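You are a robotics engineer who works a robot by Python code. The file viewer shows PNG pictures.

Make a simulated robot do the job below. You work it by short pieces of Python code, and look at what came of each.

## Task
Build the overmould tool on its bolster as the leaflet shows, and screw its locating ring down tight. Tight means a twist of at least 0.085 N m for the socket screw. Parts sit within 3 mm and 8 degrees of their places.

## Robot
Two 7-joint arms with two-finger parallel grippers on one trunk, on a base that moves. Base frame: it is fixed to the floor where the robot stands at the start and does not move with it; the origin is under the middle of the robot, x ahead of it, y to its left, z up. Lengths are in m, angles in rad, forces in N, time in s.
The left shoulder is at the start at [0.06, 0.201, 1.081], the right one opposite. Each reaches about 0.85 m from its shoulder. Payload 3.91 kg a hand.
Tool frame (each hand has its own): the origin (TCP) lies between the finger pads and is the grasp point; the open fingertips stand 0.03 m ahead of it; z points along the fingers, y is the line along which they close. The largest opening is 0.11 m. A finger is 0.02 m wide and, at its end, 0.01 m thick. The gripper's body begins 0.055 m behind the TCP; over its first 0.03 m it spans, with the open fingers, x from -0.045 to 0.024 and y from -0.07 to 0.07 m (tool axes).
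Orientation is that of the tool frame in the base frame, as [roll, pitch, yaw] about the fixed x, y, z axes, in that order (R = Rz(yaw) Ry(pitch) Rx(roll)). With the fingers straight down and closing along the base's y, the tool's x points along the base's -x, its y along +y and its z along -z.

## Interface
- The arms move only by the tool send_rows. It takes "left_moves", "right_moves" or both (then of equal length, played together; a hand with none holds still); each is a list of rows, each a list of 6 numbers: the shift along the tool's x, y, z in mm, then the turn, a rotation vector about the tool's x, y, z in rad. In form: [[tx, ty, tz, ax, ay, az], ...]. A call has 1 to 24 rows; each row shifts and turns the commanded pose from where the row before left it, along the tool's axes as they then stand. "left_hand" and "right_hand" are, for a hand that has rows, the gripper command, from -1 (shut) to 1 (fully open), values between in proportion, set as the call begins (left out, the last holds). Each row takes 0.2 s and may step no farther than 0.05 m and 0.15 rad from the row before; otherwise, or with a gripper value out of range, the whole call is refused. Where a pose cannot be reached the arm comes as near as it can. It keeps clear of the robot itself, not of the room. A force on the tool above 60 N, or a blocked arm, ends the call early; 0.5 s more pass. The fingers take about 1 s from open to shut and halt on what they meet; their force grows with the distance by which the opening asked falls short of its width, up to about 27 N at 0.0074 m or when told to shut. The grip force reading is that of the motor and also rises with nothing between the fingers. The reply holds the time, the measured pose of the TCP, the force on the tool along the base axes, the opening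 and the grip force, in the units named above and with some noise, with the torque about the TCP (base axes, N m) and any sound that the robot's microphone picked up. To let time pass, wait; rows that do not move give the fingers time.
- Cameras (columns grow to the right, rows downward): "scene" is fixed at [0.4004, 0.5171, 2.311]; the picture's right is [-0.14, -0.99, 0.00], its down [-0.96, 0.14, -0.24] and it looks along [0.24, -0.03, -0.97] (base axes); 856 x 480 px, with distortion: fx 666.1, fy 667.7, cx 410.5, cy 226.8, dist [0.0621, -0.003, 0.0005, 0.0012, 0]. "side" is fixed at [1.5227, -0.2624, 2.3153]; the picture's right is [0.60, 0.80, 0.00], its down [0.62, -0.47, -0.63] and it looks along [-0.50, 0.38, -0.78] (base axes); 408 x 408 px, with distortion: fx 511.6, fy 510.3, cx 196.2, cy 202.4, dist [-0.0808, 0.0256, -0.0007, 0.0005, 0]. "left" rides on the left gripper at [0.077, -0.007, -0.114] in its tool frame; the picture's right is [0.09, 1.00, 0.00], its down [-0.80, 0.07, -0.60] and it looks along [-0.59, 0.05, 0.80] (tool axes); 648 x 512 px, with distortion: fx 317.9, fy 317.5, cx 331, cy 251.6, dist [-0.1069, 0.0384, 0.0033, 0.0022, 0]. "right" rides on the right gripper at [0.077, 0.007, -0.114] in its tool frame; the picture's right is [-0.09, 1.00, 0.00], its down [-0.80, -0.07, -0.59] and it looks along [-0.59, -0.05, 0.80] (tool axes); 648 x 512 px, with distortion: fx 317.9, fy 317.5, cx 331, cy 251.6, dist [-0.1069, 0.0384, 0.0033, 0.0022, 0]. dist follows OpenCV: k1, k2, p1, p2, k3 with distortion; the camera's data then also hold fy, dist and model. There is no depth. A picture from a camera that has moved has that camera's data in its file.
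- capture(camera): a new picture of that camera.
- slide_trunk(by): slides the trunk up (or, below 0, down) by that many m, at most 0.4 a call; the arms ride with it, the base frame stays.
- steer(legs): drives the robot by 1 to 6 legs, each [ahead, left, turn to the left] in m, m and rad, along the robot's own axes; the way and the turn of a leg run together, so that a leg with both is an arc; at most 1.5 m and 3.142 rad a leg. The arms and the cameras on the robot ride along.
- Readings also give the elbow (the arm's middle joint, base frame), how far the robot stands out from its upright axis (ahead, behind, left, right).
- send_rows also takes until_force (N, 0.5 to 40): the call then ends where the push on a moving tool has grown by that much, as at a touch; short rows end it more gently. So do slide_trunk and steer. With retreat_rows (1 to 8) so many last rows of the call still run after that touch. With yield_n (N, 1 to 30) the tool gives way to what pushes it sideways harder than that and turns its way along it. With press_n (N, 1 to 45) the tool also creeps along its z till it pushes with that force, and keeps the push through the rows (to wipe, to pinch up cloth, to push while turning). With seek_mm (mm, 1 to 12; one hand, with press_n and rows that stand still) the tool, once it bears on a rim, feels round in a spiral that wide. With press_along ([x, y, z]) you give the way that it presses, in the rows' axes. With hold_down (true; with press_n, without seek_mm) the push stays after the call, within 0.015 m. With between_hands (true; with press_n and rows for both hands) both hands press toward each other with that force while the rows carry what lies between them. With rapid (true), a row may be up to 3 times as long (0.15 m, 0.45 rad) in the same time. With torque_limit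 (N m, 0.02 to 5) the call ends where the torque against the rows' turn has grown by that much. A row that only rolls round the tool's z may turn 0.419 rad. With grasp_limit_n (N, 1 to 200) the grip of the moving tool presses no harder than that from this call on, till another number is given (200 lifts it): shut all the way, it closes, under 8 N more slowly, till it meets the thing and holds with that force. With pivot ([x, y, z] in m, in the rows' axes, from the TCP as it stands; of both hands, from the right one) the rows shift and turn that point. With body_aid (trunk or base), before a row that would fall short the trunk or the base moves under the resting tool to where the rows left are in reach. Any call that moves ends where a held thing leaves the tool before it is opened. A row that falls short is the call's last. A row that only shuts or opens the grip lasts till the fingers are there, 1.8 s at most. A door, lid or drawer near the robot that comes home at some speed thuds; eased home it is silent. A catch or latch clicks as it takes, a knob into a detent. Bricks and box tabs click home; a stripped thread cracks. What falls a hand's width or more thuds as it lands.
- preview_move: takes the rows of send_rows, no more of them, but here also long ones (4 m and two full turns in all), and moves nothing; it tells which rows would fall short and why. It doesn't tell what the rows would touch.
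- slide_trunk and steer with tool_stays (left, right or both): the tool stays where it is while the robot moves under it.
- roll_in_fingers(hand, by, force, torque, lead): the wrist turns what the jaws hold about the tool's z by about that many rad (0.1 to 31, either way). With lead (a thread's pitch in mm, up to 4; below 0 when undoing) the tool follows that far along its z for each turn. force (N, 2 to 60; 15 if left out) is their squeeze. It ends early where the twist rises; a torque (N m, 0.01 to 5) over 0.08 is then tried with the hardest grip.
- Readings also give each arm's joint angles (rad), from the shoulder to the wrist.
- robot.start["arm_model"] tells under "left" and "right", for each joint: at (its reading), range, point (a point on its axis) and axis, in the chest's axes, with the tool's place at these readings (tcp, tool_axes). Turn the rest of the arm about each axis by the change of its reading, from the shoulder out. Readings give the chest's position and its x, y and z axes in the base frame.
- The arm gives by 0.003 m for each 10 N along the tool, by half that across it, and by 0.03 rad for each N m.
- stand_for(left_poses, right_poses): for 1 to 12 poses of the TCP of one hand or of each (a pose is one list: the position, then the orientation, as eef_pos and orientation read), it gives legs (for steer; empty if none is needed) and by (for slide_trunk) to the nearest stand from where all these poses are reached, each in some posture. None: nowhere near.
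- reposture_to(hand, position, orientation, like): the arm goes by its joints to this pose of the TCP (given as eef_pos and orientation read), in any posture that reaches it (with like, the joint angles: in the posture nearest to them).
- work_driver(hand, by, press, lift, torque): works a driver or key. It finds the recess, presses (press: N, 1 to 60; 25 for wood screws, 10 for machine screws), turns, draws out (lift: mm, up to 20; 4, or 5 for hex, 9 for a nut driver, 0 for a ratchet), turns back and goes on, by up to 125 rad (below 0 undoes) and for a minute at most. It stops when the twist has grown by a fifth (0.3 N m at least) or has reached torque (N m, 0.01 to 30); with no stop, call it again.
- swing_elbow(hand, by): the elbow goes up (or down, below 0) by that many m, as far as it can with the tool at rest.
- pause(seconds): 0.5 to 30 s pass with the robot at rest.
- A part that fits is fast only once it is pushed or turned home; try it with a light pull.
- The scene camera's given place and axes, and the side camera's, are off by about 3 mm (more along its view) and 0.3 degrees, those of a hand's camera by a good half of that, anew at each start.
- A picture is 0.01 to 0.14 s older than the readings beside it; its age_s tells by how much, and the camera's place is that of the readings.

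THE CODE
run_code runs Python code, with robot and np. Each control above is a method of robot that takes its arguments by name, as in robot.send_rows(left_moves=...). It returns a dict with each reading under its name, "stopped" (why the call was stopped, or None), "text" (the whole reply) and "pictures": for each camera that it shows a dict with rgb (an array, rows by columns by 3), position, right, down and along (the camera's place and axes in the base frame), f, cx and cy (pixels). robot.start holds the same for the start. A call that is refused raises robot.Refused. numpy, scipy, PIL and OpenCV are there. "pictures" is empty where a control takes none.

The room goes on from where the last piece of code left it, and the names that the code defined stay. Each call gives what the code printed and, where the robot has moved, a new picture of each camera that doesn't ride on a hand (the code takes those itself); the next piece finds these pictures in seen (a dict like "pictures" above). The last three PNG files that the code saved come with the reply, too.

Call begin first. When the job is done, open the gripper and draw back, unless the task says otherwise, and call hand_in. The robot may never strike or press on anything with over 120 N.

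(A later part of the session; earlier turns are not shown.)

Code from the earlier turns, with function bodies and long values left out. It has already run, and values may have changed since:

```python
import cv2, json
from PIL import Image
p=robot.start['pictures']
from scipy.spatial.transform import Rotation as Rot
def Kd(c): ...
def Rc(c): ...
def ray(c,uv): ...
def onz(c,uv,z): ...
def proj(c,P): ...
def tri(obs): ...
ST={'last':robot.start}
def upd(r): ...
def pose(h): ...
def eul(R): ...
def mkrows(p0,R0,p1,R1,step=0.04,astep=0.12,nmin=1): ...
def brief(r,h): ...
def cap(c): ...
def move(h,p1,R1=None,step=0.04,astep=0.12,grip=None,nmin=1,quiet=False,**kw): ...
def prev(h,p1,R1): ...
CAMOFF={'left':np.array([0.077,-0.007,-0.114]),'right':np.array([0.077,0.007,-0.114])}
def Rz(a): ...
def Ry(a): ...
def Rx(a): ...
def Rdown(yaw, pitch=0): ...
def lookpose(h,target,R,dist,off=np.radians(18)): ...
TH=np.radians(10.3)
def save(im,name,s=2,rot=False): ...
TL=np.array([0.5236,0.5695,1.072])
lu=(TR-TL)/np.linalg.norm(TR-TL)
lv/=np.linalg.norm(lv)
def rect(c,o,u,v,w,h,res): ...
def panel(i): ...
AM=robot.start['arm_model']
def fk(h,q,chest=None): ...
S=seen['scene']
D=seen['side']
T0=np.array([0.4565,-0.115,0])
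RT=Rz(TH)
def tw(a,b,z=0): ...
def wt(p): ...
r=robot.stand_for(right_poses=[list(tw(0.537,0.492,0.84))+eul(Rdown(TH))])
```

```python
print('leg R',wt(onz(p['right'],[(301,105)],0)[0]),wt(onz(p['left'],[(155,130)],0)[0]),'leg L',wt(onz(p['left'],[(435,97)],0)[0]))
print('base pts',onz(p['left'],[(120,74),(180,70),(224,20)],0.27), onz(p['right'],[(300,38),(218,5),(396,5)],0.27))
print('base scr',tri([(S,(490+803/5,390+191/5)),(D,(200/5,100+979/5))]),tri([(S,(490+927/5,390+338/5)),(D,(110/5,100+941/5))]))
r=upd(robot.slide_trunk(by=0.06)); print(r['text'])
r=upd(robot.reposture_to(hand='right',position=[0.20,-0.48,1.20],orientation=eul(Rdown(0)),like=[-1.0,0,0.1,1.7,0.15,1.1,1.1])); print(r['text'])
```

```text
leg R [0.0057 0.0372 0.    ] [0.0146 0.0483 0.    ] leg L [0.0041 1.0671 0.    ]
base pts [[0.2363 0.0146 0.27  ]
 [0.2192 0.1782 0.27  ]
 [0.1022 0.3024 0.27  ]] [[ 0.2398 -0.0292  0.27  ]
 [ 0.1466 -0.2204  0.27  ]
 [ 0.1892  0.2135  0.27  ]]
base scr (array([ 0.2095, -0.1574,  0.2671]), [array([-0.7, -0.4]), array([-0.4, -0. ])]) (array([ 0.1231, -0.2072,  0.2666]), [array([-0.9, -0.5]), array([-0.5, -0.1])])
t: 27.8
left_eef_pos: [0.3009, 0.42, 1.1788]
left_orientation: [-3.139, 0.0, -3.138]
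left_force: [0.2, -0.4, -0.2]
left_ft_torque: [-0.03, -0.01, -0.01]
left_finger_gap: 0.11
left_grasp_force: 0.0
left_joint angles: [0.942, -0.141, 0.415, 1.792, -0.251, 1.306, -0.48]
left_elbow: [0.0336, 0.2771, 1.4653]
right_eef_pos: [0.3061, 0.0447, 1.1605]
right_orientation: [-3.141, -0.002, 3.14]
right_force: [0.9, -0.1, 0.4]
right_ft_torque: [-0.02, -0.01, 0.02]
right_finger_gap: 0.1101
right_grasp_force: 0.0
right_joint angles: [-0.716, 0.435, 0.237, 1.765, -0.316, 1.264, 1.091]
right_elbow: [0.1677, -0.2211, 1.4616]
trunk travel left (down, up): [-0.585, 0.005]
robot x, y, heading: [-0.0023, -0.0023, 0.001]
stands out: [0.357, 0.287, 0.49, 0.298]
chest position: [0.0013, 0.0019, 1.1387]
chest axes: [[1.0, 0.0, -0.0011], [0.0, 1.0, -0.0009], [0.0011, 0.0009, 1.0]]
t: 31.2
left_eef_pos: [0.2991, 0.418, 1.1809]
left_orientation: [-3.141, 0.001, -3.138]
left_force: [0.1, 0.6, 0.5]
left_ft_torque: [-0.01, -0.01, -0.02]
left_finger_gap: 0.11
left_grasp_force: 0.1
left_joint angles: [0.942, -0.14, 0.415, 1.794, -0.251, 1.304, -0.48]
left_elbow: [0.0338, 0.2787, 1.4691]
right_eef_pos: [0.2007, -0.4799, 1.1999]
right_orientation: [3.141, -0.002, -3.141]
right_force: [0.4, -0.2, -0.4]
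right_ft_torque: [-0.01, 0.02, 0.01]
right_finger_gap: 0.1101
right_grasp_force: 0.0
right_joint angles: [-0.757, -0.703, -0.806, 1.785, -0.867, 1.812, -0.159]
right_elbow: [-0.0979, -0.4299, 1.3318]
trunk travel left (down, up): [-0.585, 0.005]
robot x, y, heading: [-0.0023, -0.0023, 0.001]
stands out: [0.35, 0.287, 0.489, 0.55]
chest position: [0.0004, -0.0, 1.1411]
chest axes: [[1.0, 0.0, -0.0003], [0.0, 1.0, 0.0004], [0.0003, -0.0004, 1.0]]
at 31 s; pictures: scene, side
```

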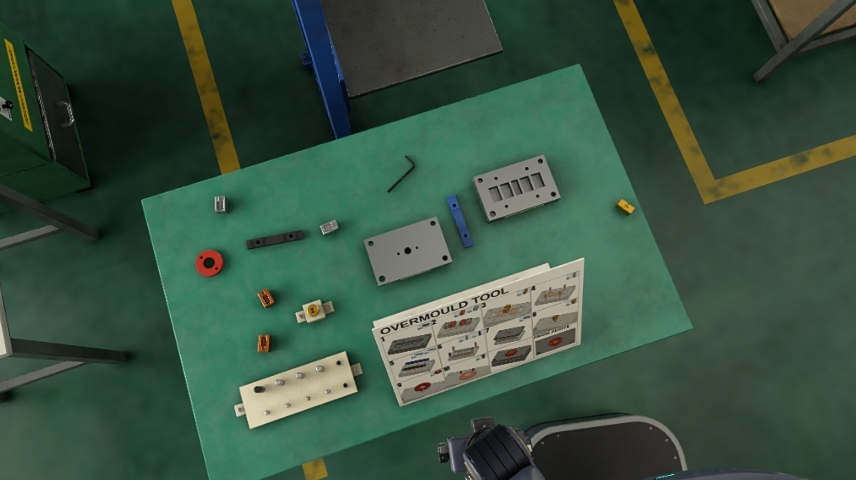

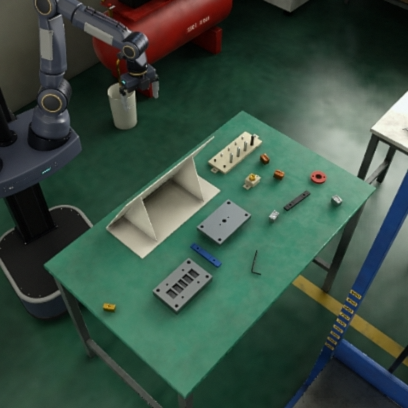

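```python
def base():
    x,y,th=ST['last']['robot x, y, heading']; return np.array([x,y,0]),th
def drive(a,b,th=TH,**kw):
    p0,t0=base(); d=Rz(-t0)@(tw(a,b)-p0)
    legs=[[float(d[0]),float(d[1]),0.0]]
    if abs(th-t0)>0.01: legs.append([0,0,float(th-t0)])
    r=upd(robot.steer(legs=legs,**kw)); p1,t1=base()
    print('base',wt(p1)[:2],'hd',round(t1-TH,4),'stop',r['stopped'],'t',r['t'],'trunk',r['trunk travel left (down, up)']); return r
r=drive(-0.36,0.42)
r=drive(-0.2,0.42); print(r['text'])
```

```text
base [-0.3563  0.4118] hd 0.0042 stop None t 33.6 trunk [-0.585, 0.005]
base [-0.2023  0.4224] hd -0.0018 stop None t 35.3 trunk [-0.585, 0.005]
t: 35.3
left_eef_pos: [0.405, 0.7328, 1.1799]
left_orientation: [-3.14, 0.001, -2.961]
left_force: [0.0, 0.1, 0.6]
left_ft_torque: [0.0, 0.02, 0.01]
left_finger_gap: 0.11
left_grasp_force: 0.1
left_joint angles: [0.942, -0.14, 0.415, 1.794, -0.251, 1.304, -0.48]
left_elbow: [0.1654, 0.5494, 1.4689]
right_eef_pos: [0.4662, -0.1683, 1.2001]
right_orientation: [3.141, -0.003, -2.962]
right_force: [0.1, 0.3, -0.6]
right_ft_torque: [0.01, 0.01, 0.02]
right_finger_gap: 0.1101
right_grasp_force: 0.1
right_joint angles: [-0.757, -0.703, -0.806, 1.784, -0.867, 1.812, -0.159]
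right_elbow: [0.1653, -0.1773, 1.3316]
trunk travel left (down, up): [-0.585, 0.005]
robot x, y, heading: [0.1819, 0.2644, 0.178]
stands out: [0.351, 0.287, 0.489, 0.55]
chest position: [0.1843, 0.2671, 1.14]
chest axes: [[0.9838, 0.1795, -0.0007], [-0.1795, 0.9838, 0.0003], [0.0008, -0.0002, 1.0]]
at 35 s; pictures: scene, side
```

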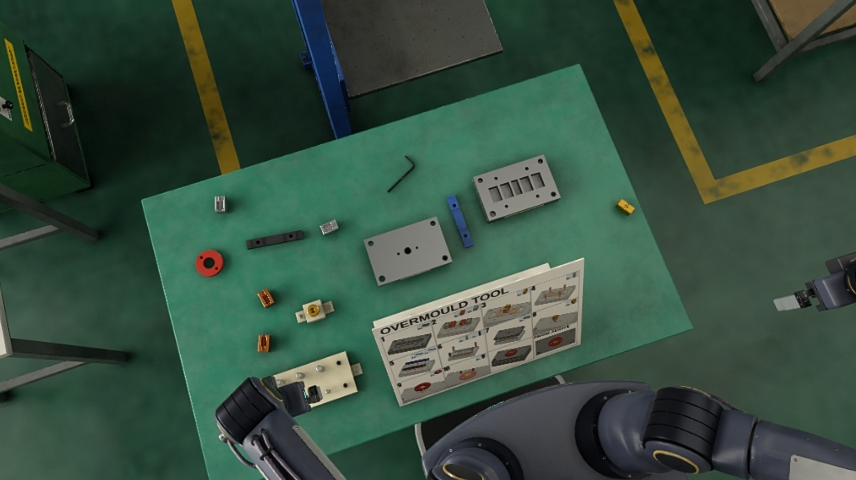

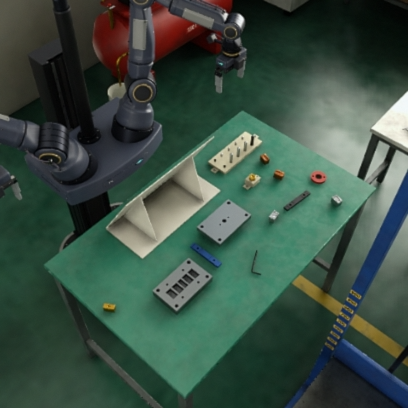

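```python
def info(h):
    r=ST['last']; print(h,'q',r[h+'_joint angles'],'elbow(t)',wt(r[h+'_elbow']),'tcp(t)',wt(r[h+'_eef_pos']),'trunk',r['trunk travel left (down, up)'])
R=Rdown(TH-np.pi/2,0.7)
prev('left',tw(0.08,0.80,1.08),R)
r=move('left',tw(0.08,0.80,1.08),R); info('left')
c=cap('left'); save(c['rgb'],'a.png',2,True)
```

```text
every row is in reach
left t 39.2 pos [0.3887, 0.6872, 1.0803] ori [3.138, 0.702, 1.751] F [-0.5, 0.7, -0.2] T [-0.01, -0.01, 0.03] gap 0.11 gf 0.0  
left q [0.932, 0.166, 0.073, 1.862, 0.222, 1.388, -2.501] elbow(t) [-0.1096  0.782   1.4389] tcp(t) [0.0767 0.8014 1.0803] trunk [-0.585, 0.005]
at 39 s; pictures: scene, side, a.png
```

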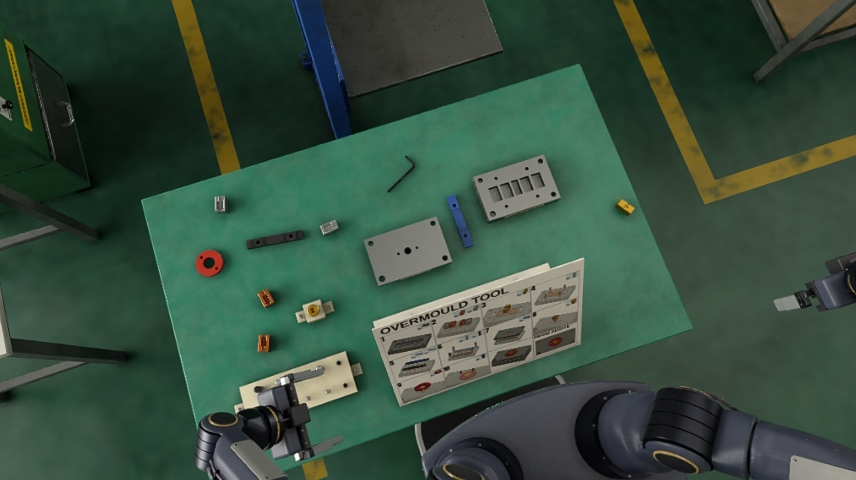

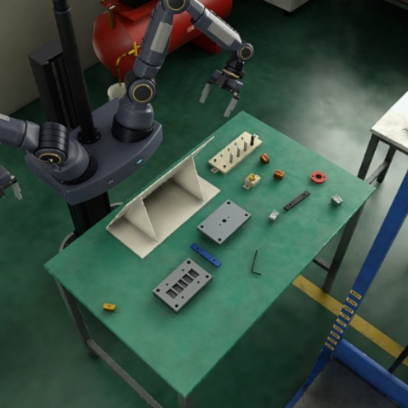

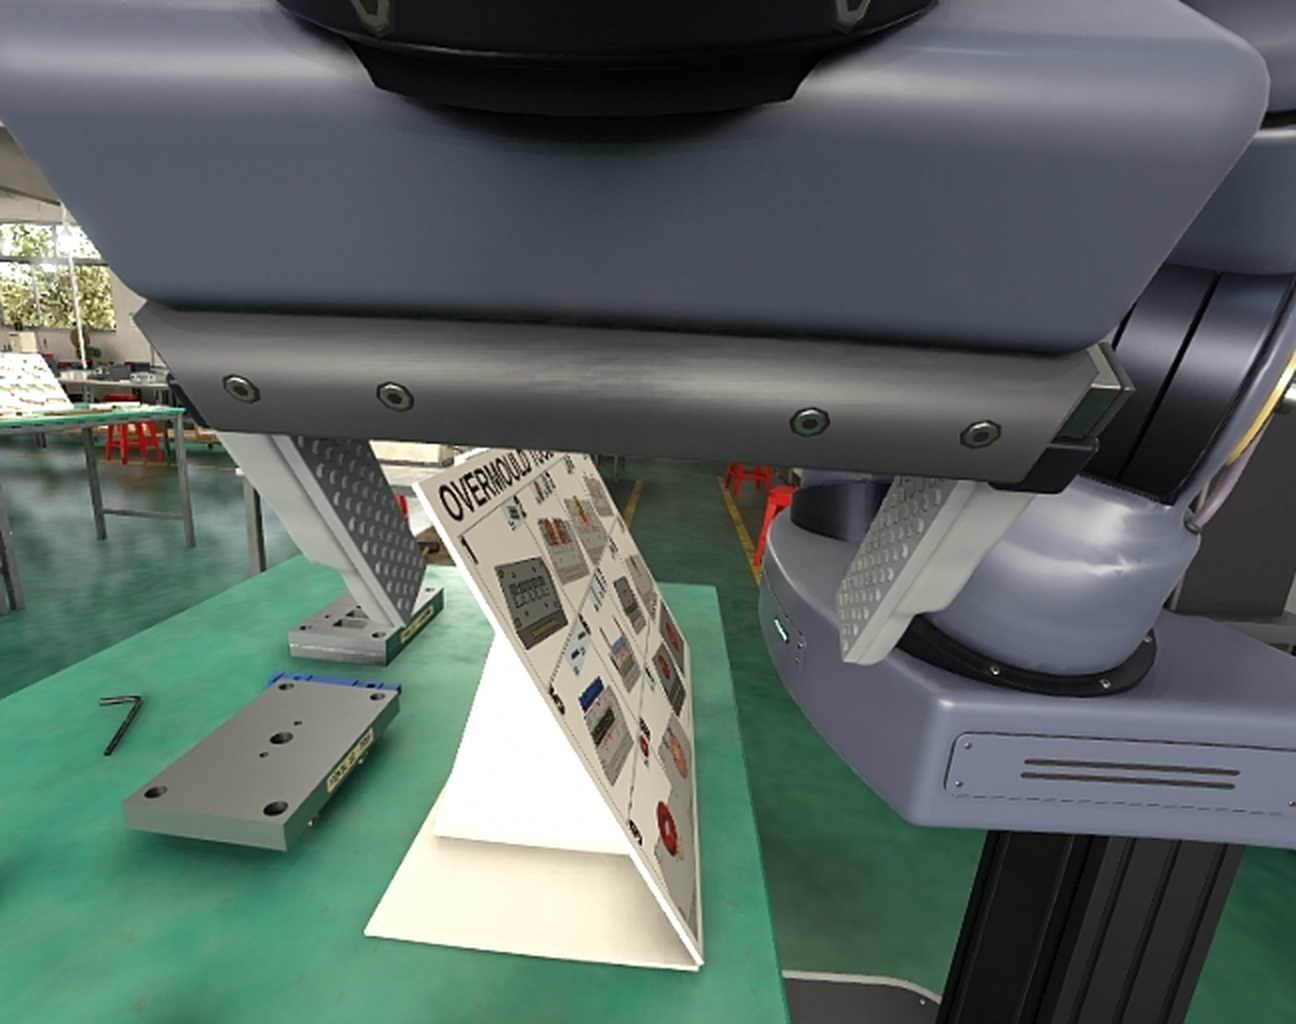

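```python
LEAF=np.array([TL+lu*u+lv*v for u in np.linspace(0,0.418,43) for v in np.linspace(0,0.3,31)])
def segd(P,a,b):
    t=np.clip((P-a)@(b-a)/((b-a)@(b-a)),0,1); return np.linalg.norm(P-(a+t[:,None]*(b-a)),axis=1).min()
def handclear(pt,R,h='left'):
    cam=pt+R@CAMOFF[h]
    return min(segd(LEAF,pt-R[:,2]*0.2,pt-R[:,2]*0.1)-0.05, segd(LEAF,pt+R@[0,-0.06,-0.07],pt+R@[0,0.06,-0.07])-0.04,segd(LEAF,cam,cam+1e-3)-0.04,
       segd(LEAF,pt+R@[0,-0.06,0.02],pt+R@[0,0.06,0.02])-0.015)
def clear(h):
    pts,ax,tcp,R=fk(h,ST['last'][h+'_joint angles'])
    return np.round([segd(LEAF,pts[1],pts[3])-0.06,segd(LEAF,pts[3],pts[5])-0.055,handclear(tcp,R,h)],3)
def info(h):
    r=ST['last']; print(h,'q',r[h+'_joint angles'],'elbow(t)',wt(r[h+'_elbow']),'tcp(t)',wt(r[h+'_eef_pos']),'trunk',r['trunk travel left (down, up)'][1],'clear',clear(h))
def go(h,p1,R1=None,**kw):
    p0,R0=pose(h)
    if R1 is None: R1=R0
    rv=Rot.from_matrix(R0.T@R1).as_rotvec()
    m=min(handclear(p0+(np.array(p1)-p0)*s,R0@Rot.from_rotvec(rv*s).as_matrix(),h) for s in np.linspace(0,1,25))
    if m<0.02: raise Exception('hand too near leaflet %.3f'%m)
    return move(h,p1,R1,**kw)
r=go('left',tw(0.12,0.78,1.17),Rdown(TH-0.6)); info('left')
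r=drive(-0.15,0.40)
r=go('left',tw(0.34,0.5,1.17),Rdown(TH-0.6)); info('left')
r=go('left',tw(0.40,0.33,1.05),Rdown(TH-0.6)); info('left')
c=cap('left'); save(c['rgb'],'a.png',2,True)
```

```text
left t 42.4 pos [0.4364, 0.675, 1.169] ori [3.137, -0.007, 2.723] F [0.4, 0.4, -0.5] T [0.02, 0.0, 0.02] gap 0.11 gf 0.0  
left q [0.71, -0.115, 0.428, 1.881, -0.309, 1.279, -0.805] elbow(t) [-0.1681  0.7155  1.4648] tcp(t) [0.1215 0.7809 1.169 ] trunk 0.005 clear [0.26  0.276 0.13 ]
base [-0.1493  0.403 ] hd 0.0002 stop None t 43.7 trunk [-0.585, 0.005]
left t 46.4 pos [0.6998, 0.4416, 1.1711] ori [-3.138, -0.001, 2.724] F [-0.5, 0.2, 0.1] T [0.0, -0.01, 0.01] gap 0.11 gf 0.1  
left q [0.042, 0.602, 0.682, 1.398, -0.654, 1.499, 0.117] elbow(t) [0.1026 0.7077 1.3974] tcp(t) [0.3389 0.5041 1.1711] trunk 0.005 clear [0.203 0.263 0.126]
left t 48.1 pos [0.7941, 0.2794, 1.05] ori [-3.138, -0.003, 2.724] F [-0.3, 0.2, 0.1] T [0.0, 0.03, 0.01] gap 0.11 gf 0.1  
left q [-0.3, 1.138, 0.564, 0.99, -0.801, 1.412, 0.286] elbow(t) [0.2068 0.5651 1.3046] tcp(t) [0.4027 0.3277 1.05  ] trunk 0.005 clear [0.136 0.175 0.132]
at 48 s; pictures: scene, side, a.png
```

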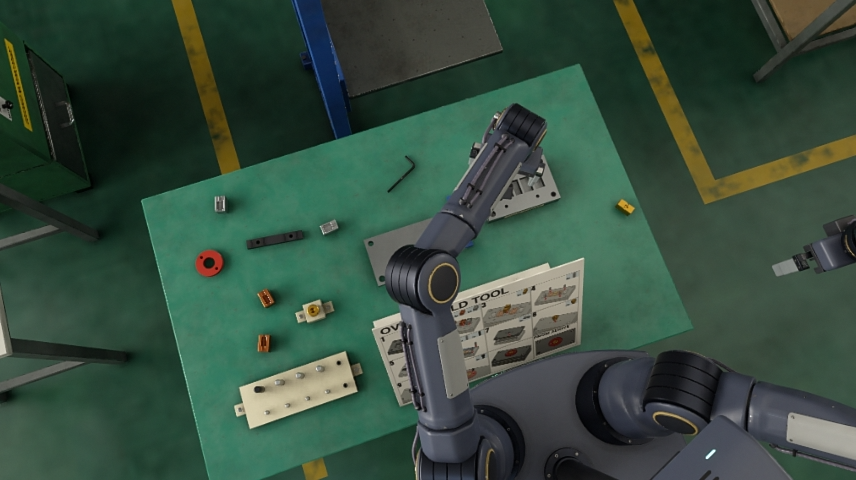

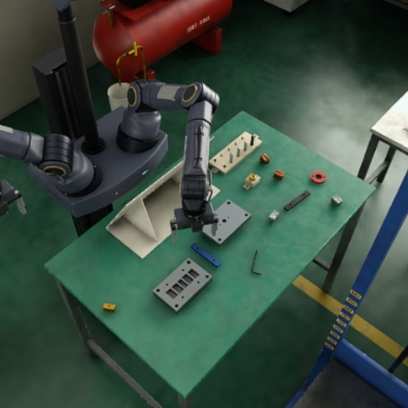

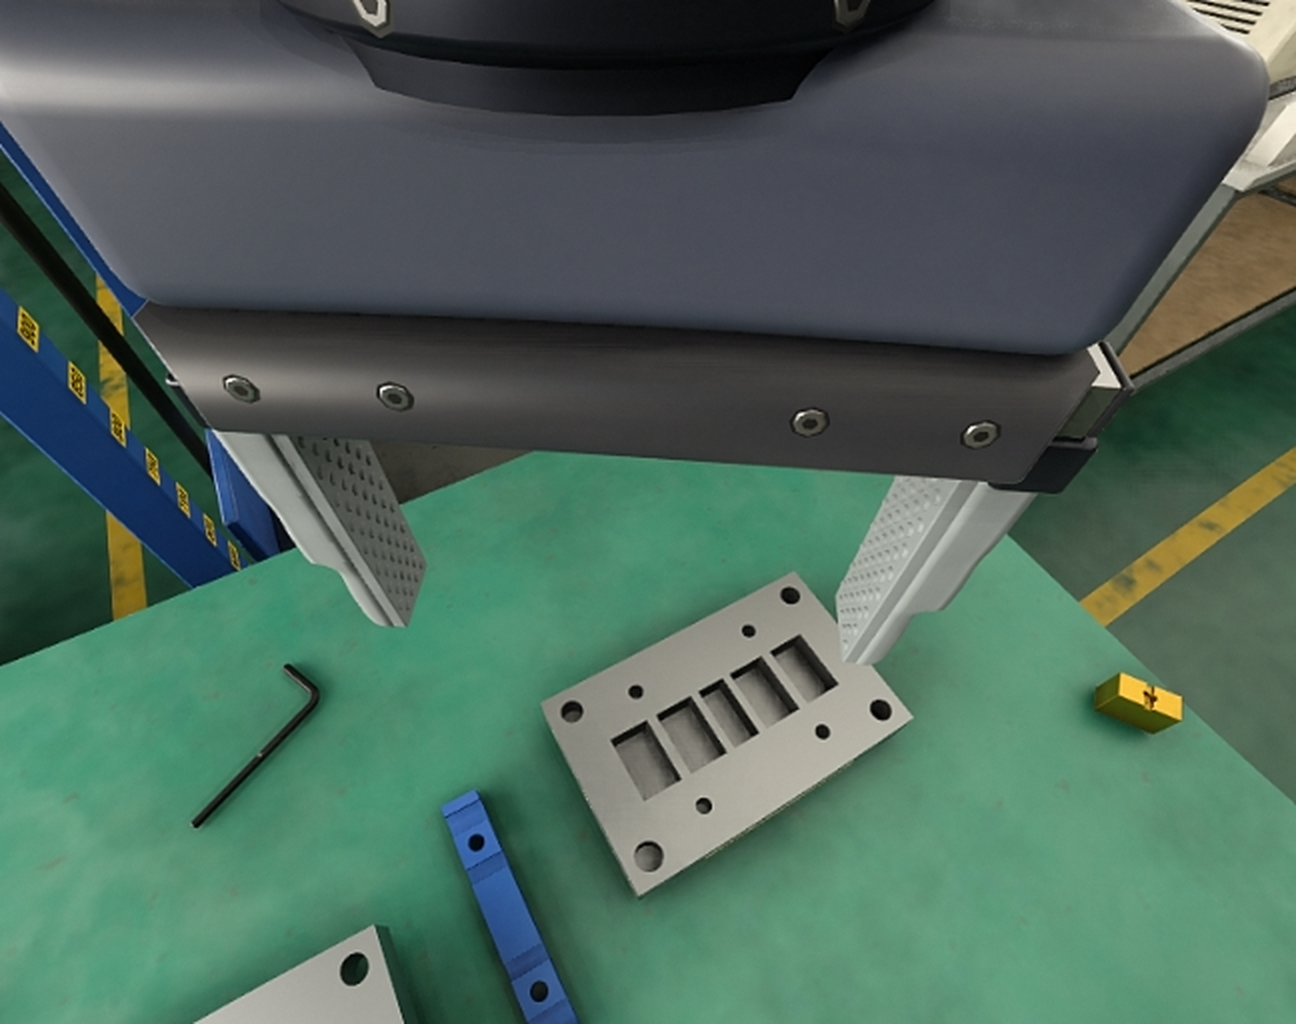

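```python
A=[];B=[]
for i in range(6):
    r=upd(robot.pause(seconds=0.5)); c=cap('left'); c2=cap('left')
    pt,R=pose('left')
    print(pt,r['left_orientation'],c['position'],c2['position'],c['along'],c['right'],r['left_force'],r['left_ft_torque'])
print(R.T@(c['position']-pt)); print(R.T@Rc(c))
```

```text
[0.794  0.2799 1.0499] [-3.138, -0.001, 2.724] [0.7208 0.3063 1.1633] [0.7208 0.3063 1.1633] [ 0.5606 -0.193  -0.8053] [ 0.3247  0.9458 -0.0006] [-0.2, -0.4, 0.7] [-0.02, 0.03, -0.02]
[0.7935 0.2791 1.0494] [-3.138, -0.001, 2.724] [0.7214 0.3057 1.1637] [0.7214 0.3057 1.1637] [ 0.561  -0.1925 -0.8051] [ 0.3235  0.9462 -0.0007] [-0.2, 0.1, -0.1] [-0.01, 0.0, 0.01]
[0.7935 0.2791 1.0494] [-3.138, -0.001, 2.724] [0.7215 0.3057 1.1637] [0.7215 0.3057 1.1637] [ 0.561  -0.1924 -0.8052] [ 0.3234  0.9463 -0.0007] [0.7, 0.1, 0.2] [-0.05, 0.01, 0.02]
[0.7935 0.2791 1.0493] [-3.138, -0.001, 2.724] [0.7215 0.3057 1.1637] [0.7215 0.3057 1.1637] [ 0.5609 -0.1924 -0.8052] [ 0.3234  0.9463 -0.0007] [-0.2, -0.5, 0.2] [-0.02, 0.05, 0.0]
[0.7935 0.2791 1.0493] [-3.138, -0.001, 2.724] [0.7215 0.3057 1.1637] [0.7215 0.3057 1.1637] [ 0.561  -0.1924 -0.8052] [ 0.3234  0.9463 -0.0007] [0.7, 0.2, 0.3] [0.03, 0.01, -0.04]
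[0.7935 0.2791 1.0493] [-3.138, -0.001, 2.724] [0.7215 0.3057 1.1637] [0.7215 0.3057 1.1637] [ 0.561  -0.1924 -0.8052] [ 0.3234  0.9463 -0.0007] [0.0, 0.0, 0.1] [-0.01, 0.04, -0.01]
[ 0.0767 -0.0053 -0.1143]
[[ 0.0882 -0.8014 -0.5916]
 [ 0.9961  0.0692  0.0545]
 [-0.0028 -0.5942  0.8044]]
at 51 s; pictures: scene, side
```

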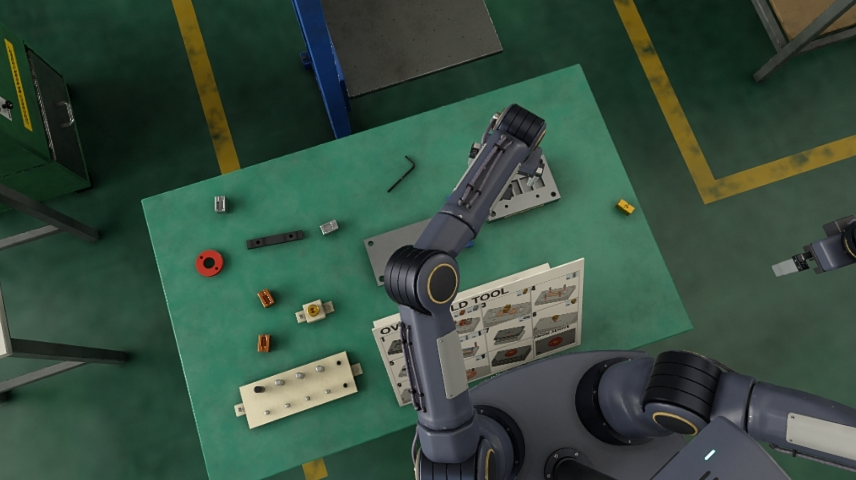

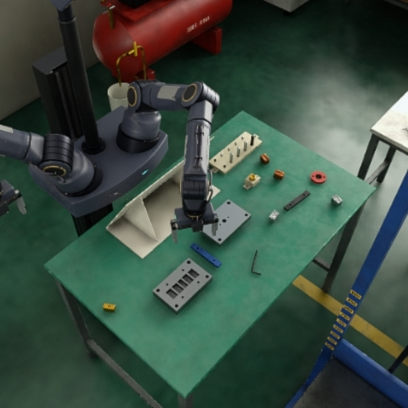

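```python
def shot(h,settle=0.6):
    if settle: upd(robot.pause(seconds=settle))
    c=dict(cap(h)); c['tp'],c['tR']=pose(h); c['q']=ST['last'][h+'_joint angles']; c['h']=h
    return c
BC=np.array([0.8206,0.2118,0.840])
V=[]
V.append(shot('left'))
for yaw,pit,dist,off in [(-0.6,0,0.24,20),(0.0,0,0.24,20),(0.6,0,0.25,20),(0,0.25,0.25,18),(-0.8,0.35,0.24,18),(-1.57,0.2,0.26,18),(-1.57,0,0.24,21)]:
    R=Rdown(TH+yaw,pit); pp=lookpose('left',BC,R,dist,np.radians(off))
    r=go('left',pp,R,quiet=True); c=shot('left'); V.append(c); info('left'); print(np.round((c['tp']-pp)*1000,1),R.T@(c['position']-c['tp']))
save(V[2]['rgb'],'a.png',2,True); save(V[-1]['rgb'],'b.png',2,True)
```

```text
left q [-0.405, 1.424, 0.499, 0.749, -0.829, 1.33, 0.278] elbow(t) [0.2193 0.4986 1.2307] tcp(t) [0.4137 0.2635 0.9502] trunk 0.005 clear [0.085 0.106 0.117]
[-2.4 -2.1 -1.3] [ 0.077  -0.0037 -0.1145]
left q [-0.421, 1.401, 0.438, 0.768, -0.764, 1.3, 0.864] elbow(t) [0.2139 0.496  1.2377] tcp(t) [0.4142 0.2651 0.9525] trunk 0.005 clear [0.092 0.112 0.106]
[2.3 2.1 1. ] [ 0.0779 -0.0059 -0.1147]
left q [-0.461, 1.382, 0.38, 0.78, -0.696, 1.293, 1.473] elbow(t) [0.2091 0.4881 1.251 ] tcp(t) [0.4059 0.2558 0.9599] trunk 0.005 clear [0.103 0.119 0.12 ]
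[ 0.5 -1.6 -1. ] [ 0.0769 -0.0052 -0.1165]
left q [-0.464, 1.22, 0.36, 1.19, -0.967, 0.997, 1.192] elbow(t) [0.1954 0.5135 1.3008] tcp(t) [0.3847 0.2649 0.9596] trunk 0.005 clear [0.136 0.109 0.053]
[-1.4  1.2 -0.3] [ 0.0765 -0.0055 -0.1153]
left q [-0.218, 1.183, 0.524, 1.339, -1.056, 0.777, 0.37] elbow(t) [0.2163 0.5863 1.2853] tcp(t) [0.3958 0.2866 0.9496] trunk 0.005 clear [0.122 0.111 0.09 ]
[-0.3 -0.9  1.3] [ 0.0761 -0.005  -0.1152]
left q [-0.182, 1.349, 0.75, 0.941, -0.941, 1.215, -0.681] elbow(t) [0.2369 0.5739 1.2286] tcp(t) [0.4236 0.286  0.9687] trunk 0.005 clear [0.08  0.11  0.137]
[-0.  -0.2 -1.3] [ 0.0803 -0.0057 -0.1148]
left q [-0.358, 1.468, 0.654, 0.709, -0.983, 1.381, -0.686] elbow(t) [0.2289 0.5042 1.213 ] tcp(t) [0.423  0.2665 0.95  ] trunk 0.005 clear [0.068 0.091 0.141]
[-0.9  0.9 -0.1] [ 0.0773 -0.0067 -0.1137]
at 66 s; pictures: scene, side, a.png, b.png
```

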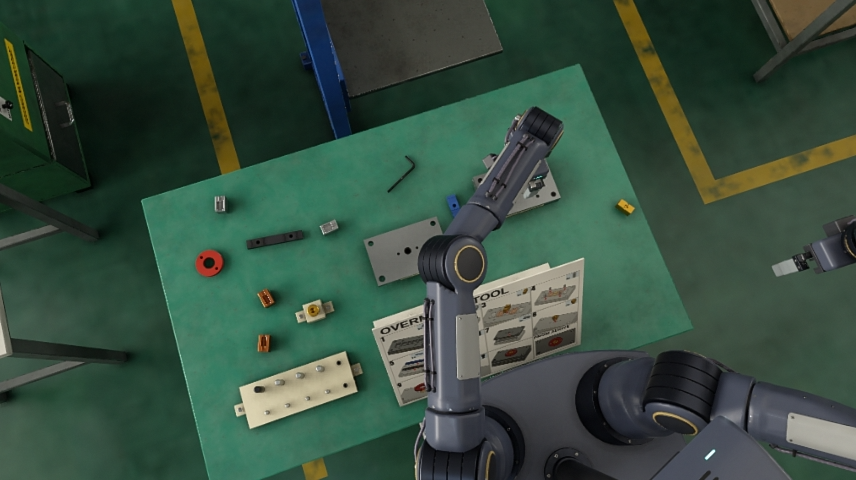

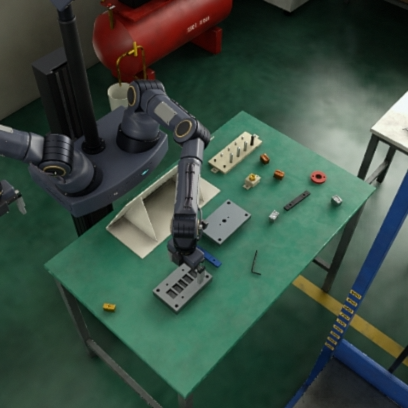

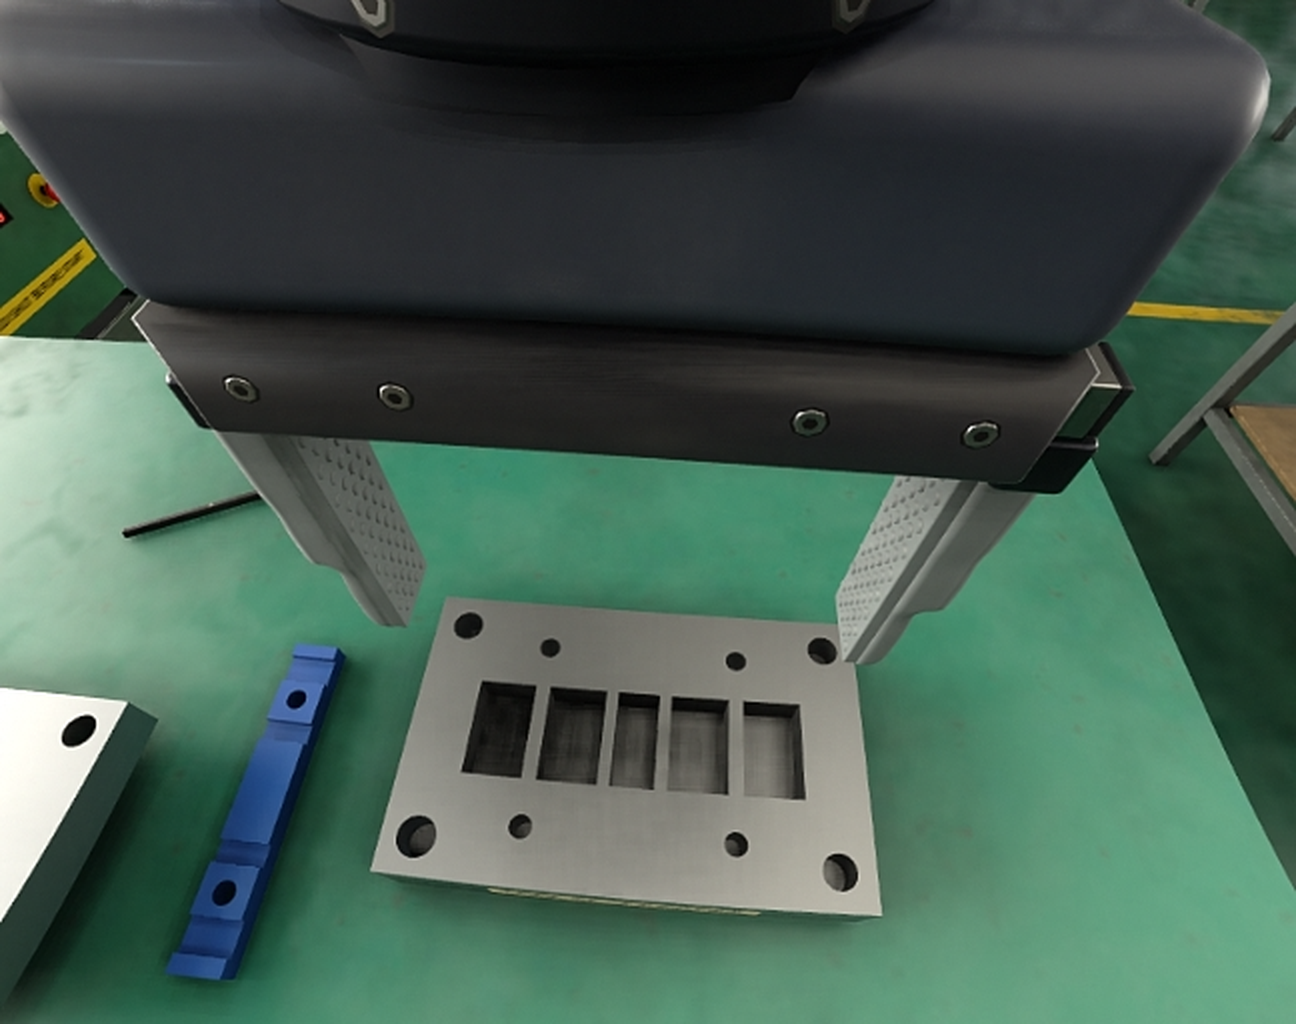

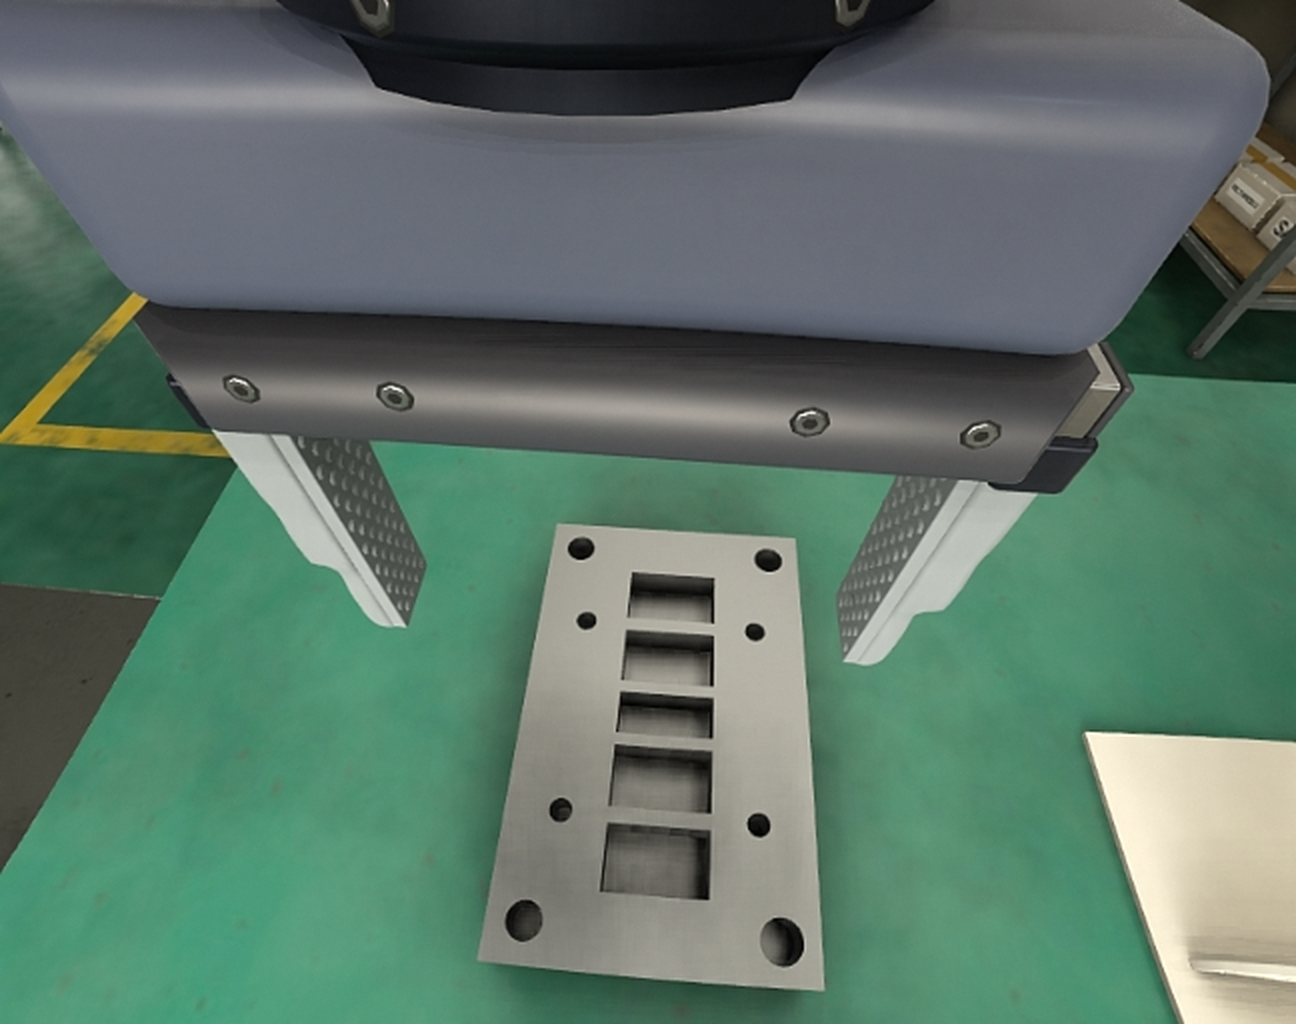

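```python
def topview(c,ctr,yaw,w,h,res):
    # up in picture = heading yaw ; right = -left
    f=Rz(yaw)@[1,0,0]; l=Rz(yaw)@[0,1,0]
    return rect(c,np.array(ctr)+l*w/2+f*h/2,-l,-f,w,h,res)
ims=[topview(c,BC,TH,0.2,0.14,0.0004) for c in V]
save(np.vstack([np.hstack(ims[0:3]),np.hstack(ims[3:6]),np.hstack(ims[6:8]+[np.mean(ims,0).astype(np.uint8)])]),'a.png',1)
save(topview(V[2],BC,TH,0.18,0.12,0.000125),'b.png',1)
```

```text
at 66 s; pictures: a.png, b.png
```

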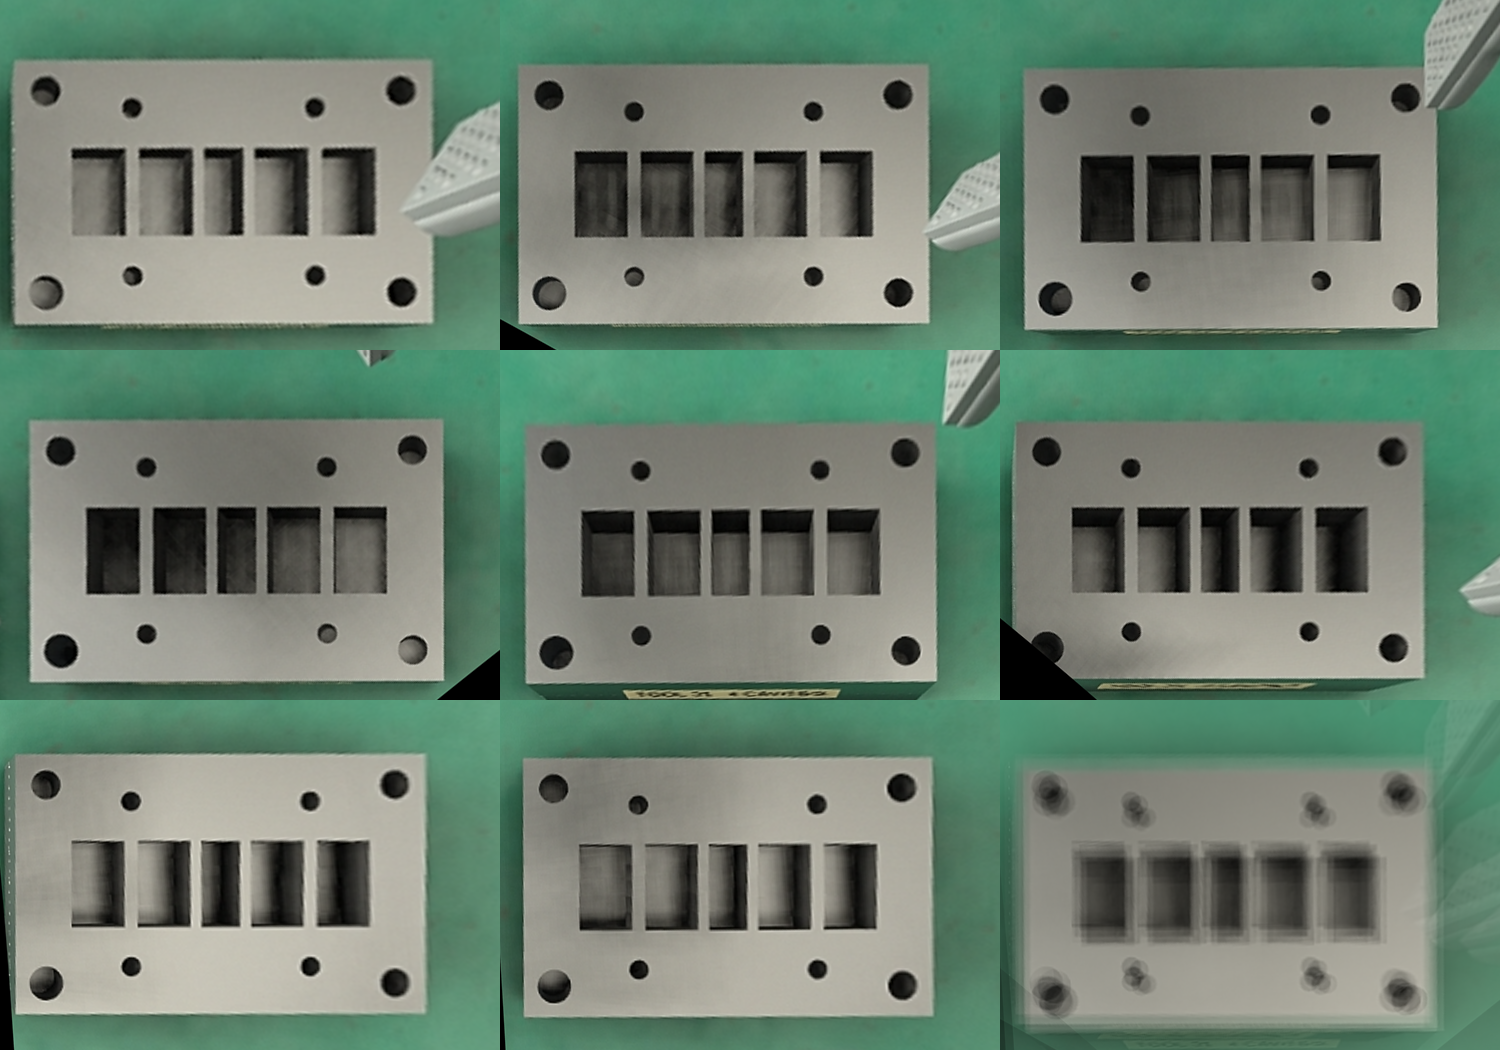

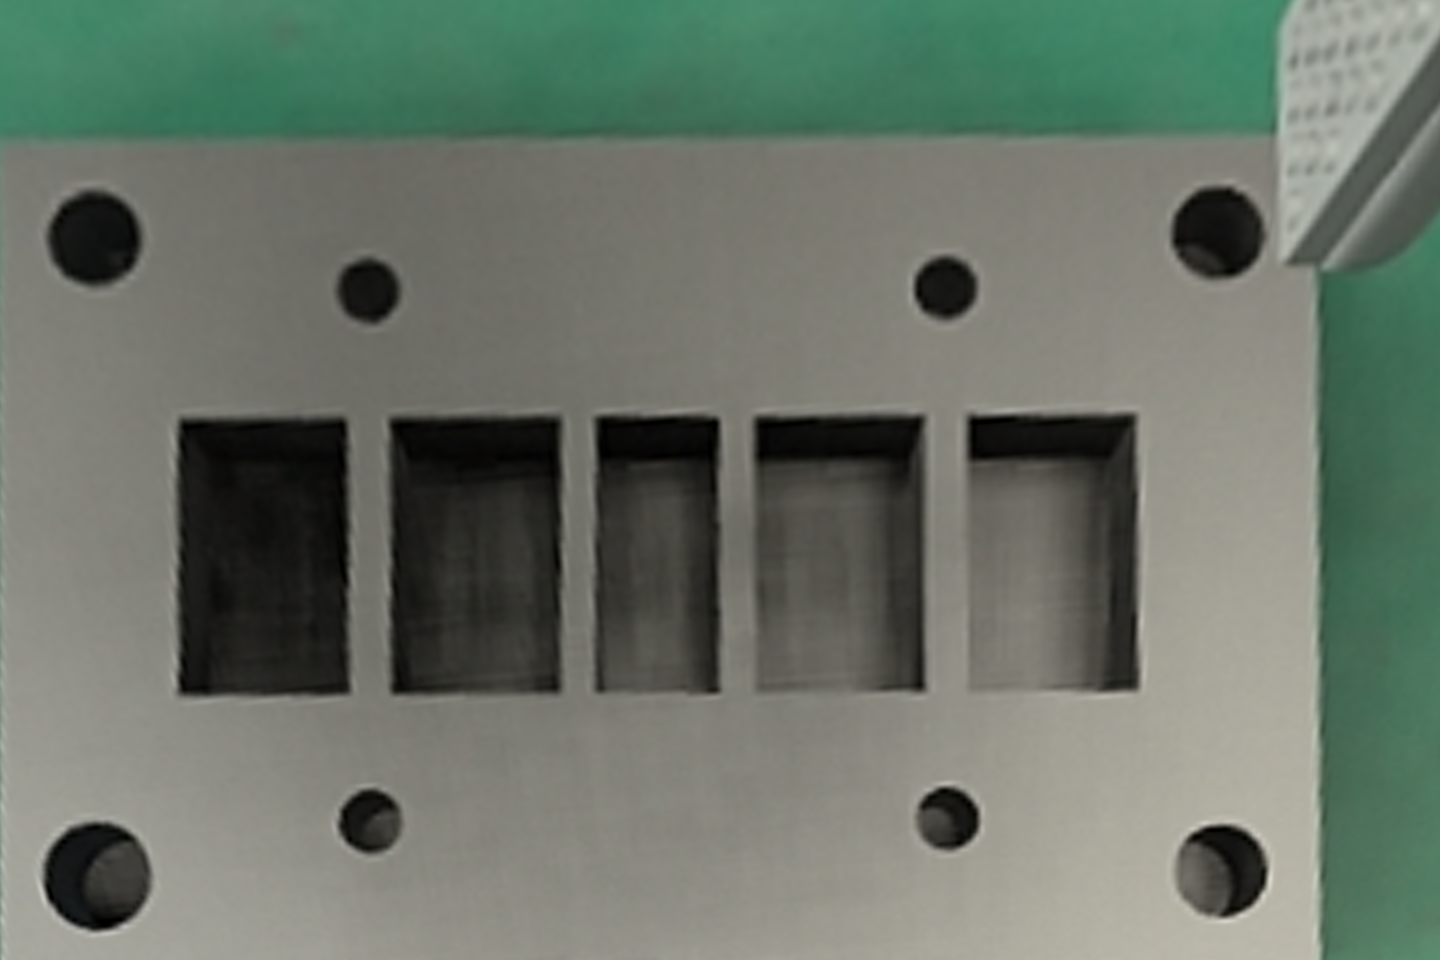

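```python
from scipy.optimize import least_squares
from scipy.ndimage import map_coordinates
def projc(c,q):
    K,d=Kd(c); x=q[...,0]/q[...,2]; y=q[...,1]/q[...,2]; r2=x*x+y*y
    k=1+d[0]*r2+d[1]*r2*r2+d[4]*r2**3
    return np.stack([K[0,0]*(x*k+2*d[2]*x*y+d[3]*(r2+2*x*x))+K[0,2],K[1,1]*(y*k+d[2]*(r2+2*y*y)+2*d[3]*x*y)+K[1,2]],-1)
def TT(R,t):
    T=np.eye(4);T[:3,:3]=R;T[:3,3]=t;return T
def ex(v): return TT(Rot.from_rotvec(v[3:6]).as_matrix(),v[:3])
def lg(T): return np.r_[T[:3,3],Rot.from_matrix(T[:3,:3]).as_rotvec()]
def ap(T,P): return np.asarray(P)@T[:3,:3].T+T[:3,3]
inv=np.linalg.inv
def Tcam(c): 
    return TT(Rot.from_matrix(Rc(c)).as_matrix(),c['position'])
def Ttool(c): return TT(c['tR'],c['tp'])
def circ(x,y,z,r,n=24,a0=0,a1=2*np.pi):
    a=a0+(np.arange(n)+.5)*(a1-a0)/n
    return np.c_[x+r*np.cos(a),y+r*np.sin(a),np.full(n,z)],np.c_[-np.sin(a),np.cos(a),0*a]
def line(a,b,n=10,m=0.1):
    a=np.array(a,float);b=np.array(b,float); s=np.linspace(m,1-m,n)[:,None]
    return a+s*(b-a),np.tile((b-a)/np.linalg.norm(b-a),(n,1))
def box(x0,x1,y0,y1,z,nx=10,ny=10,m=0.1):
    return cat([line((x0,y0,z),(x1,y0,z),nx,m),line((x1,y0,z),(x1,y1,z),ny,m),line((x1,y1,z),(x0,y1,z),nx,m),line((x0,y1,z),(x0,y0,z),ny,m)])
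def cat(L): return np.vstack([l[0] for l in L]),np.vstack([l[1] for l in L])
def edges(c,Tco,P,Tn,rng=4,thr=6,pol=None,sig=None):
    # returns edge points, normals (outward for ccw seen from above), strength
    if '_f' not in c: c['_f']=cv2.GaussianBlur(c['rgb'].astype(np.float32),(0,0),0.6)
    q=ap(Tco,P); u=projc(c,q); t=projc(c,ap(Tco,P+Tn*1e-4))-u; t/=np.linalg.norm(t,axis=1,keepdims=True)
    n=np.c_[-t[:,1],t[:,0]]
    s=np.arange(-rng-1,rng+1.01,0.25)
    prof=0
    for o in (-0.8,0,0.8):
        xy=u[:,None,:]+s[None,:,None]*n[:,None,:]+o*t[:,None,:]
        prof=prof+np.stack([map_coordinates(c['_f'][...,k],[xy[...,1],xy[...,0]],order=3,mode='nearest',prefilter=False) for k in range(3)],-1)/3
    g=(prof[:,4:]-prof[:,:-4]); ss=s[2:-2]
    G=np.linalg.norm(g,axis=-1)/np.sqrt(3)
    if pol is not None:
        pl=np.asarray(pol)*np.ones(len(P)); G=np.where((pl[:,None]==0)|(np.sign(g.sum(-1))==pl[:,None]),G,0)
    ispk=np.zeros_like(G,bool); ispk[:,1:-1]=(G[:,1:-1]>=G[:,:-2])&(G[:,1:-1]>G[:,2:])
    W=G*ispk*np.exp(-0.5*(ss/(sig or rng))**2)
    i=np.clip(W.argmax(1),1,G.shape[1]-2); k=np.arange(len(P))
    a,b,d=G[k,i-1],G[k,i],G[k,i+1]; off=np.clip(0.5*(a-d)/np.minimum(a-2*b+d,-1e-6),-1,1)*0.25
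    e=u+(ss[i]+off)[:,None]*n
    H,Wd=c['rgb'].shape[:2]
    ok=(b>thr)&(W[k,i]>0)&(u[:,0]>4)&(u[:,0]<Wd-5)&(u[:,1]>4)&(u[:,1]<H-5)&(q[:,2]>0.02)
    return e,n,ok
BP=dict(hx=52,hy=82.3,px=39.8,py=70.2,pr=5.8,pr2=6.7,dx=33.1,dy=36,dr=3.9,kx=17.2,k1=49.3,k2=22.8,w1=10.55,w0=7.6)
def bolster_model(b,pockets=(0,1,2,3,4),dow=True,pil=True):
    b={k:v/1000 for k,v in b.items()}
    L=[box(-b['hx'],b['hx'],-b['hy'],b['hy'],0,24,36,0.03)]; pol=[np.zeros(120)]
    for sx in (-1,1):
        for sy in (-1,1):
            if pil: L.append(circ(sx*b['px'],sy*b['py'],0,b['pr2'] if (sx<0 and sy>0) else b['pr'],24)); pol.append(np.ones(24))
            if dow: L.append(circ(sx*b['dx'],sy*b['dy'],0,b['dr'],16)); pol.append(np.ones(16))
    for i,(y,w) in enumerate([(b['k1'],b['w1']),(b['k2'],b['w1']),(0,b['w0']),(-b['k2'],b['w1']),(-b['k1'],b['w1'])]):
        if i in pockets: L.append(box(-b['kx'],b['kx'],y-w,y+w,0,10,6,0.12)); pol.append(np.ones(32))
    return cat(L)+(np.concatenate(pol),)
def fitpose(c,Tco,model,rngs=(8,4,2,1.5),basis=None,thr=6,prior=None):
    P,Tn,pol=model
    B=np.eye(6) if basis is None else np.eye(6)[:,basis]
    for rg in rngs:
        e,n,ok=edges(c,Tco,P,Tn,rg,thr,pol)
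        f=lambda v:((projc(c,ap(Tco@ex(B@v),P[ok]))-e[ok])*n[ok]).sum(1)
        s=least_squares(f,np.zeros(B.shape[1]),loss='cauchy',f_scale=max(0.25,rg/6),x_scale=0.01); Tco=Tco@ex(B@s.x)
    res=f(s.x)
    return Tco,(int(ok.sum()),int((abs(res)<0.5).sum()),round(float(np.median(abs(res))),3))
def overlay(c,items,box_=None,s=4,rot=True,gain=1):
    im=np.clip(c['rgb']*float(gain),0,255).astype(np.uint8)
    us=[projc(c,ap(T,P)) for T,P in items]
    if box_ is None:
        U=np.vstack(us); x0,y0=np.maximum(U.min(0)-20,0).astype(int); x1,y1=np.minimum(U.max(0)+20,[im.shape[1],im.shape[0]]).astype(int)
    else: x0,y0,x1,y1=box_
    im=cv2.resize(np.ascontiguousarray(im[y0:y1,x0:x1]),None,fx=s,fy=s,interpolation=cv2.INTER_CUBIC)
    for u,col in zip(us,[(255,0,0),(0,255,255),(255,255,0),(255,0,255),(0,0,255)]*9):
        for x,y in u: cv2.circle(im,(int(((x-x0+.5)*s-.5)*16),int(((y-y0+.5)*s-.5)*16)),20,col,-1,cv2.LINE_AA,4)
    return np.ascontiguousarray(im[::-1,::-1]) if rot else im
TB=TT(Rz(TH+0.004),BC+Rz(TH)@[-0.008,0.009,0])
M=bolster_model(BP)
for c in V:
    c['Tcb'],st=fitpose(c,inv(Tcam(c))@TB,M,rngs=(6,6,4,2,1.5)); print(st,lg(Tcam(c)@c['Tcb']))
save(overlay(V[2],[(V[2]['Tcb'],M[0])]),'a.png',1);save(overlay(V[7],[(V[7]['Tcb'],M[0])]),'b.png',1)
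```

```text
(434, 411, 0.109) [0.8107 0.2222 0.8448 0.0017 0.0006 0.1818]
(439, 437, 0.11) [ 0.8114  0.2206  0.8392  0.0021 -0.0008  0.1817]
(438, 434, 0.112) [ 0.8099  0.2177  0.8404  0.0009 -0.0024  0.1846]
(440, 438, 0.099) [ 0.8093  0.2149  0.8412 -0.0024 -0.0038  0.1822]
(440, 439, 0.124) [ 0.8086  0.2175  0.8394 -0.0027  0.0007  0.1841]
(406, 404, 0.097) [0.8097 0.2209 0.838  0.0019 0.0023 0.1815]
(433, 433, 0.12) [0.815  0.2224 0.8396 0.0043 0.0027 0.1808]
(436, 435, 0.127) [0.8143 0.2191 0.8389 0.0028 0.0032 0.1827]
at 66 s; pictures: a.png, b.png
```

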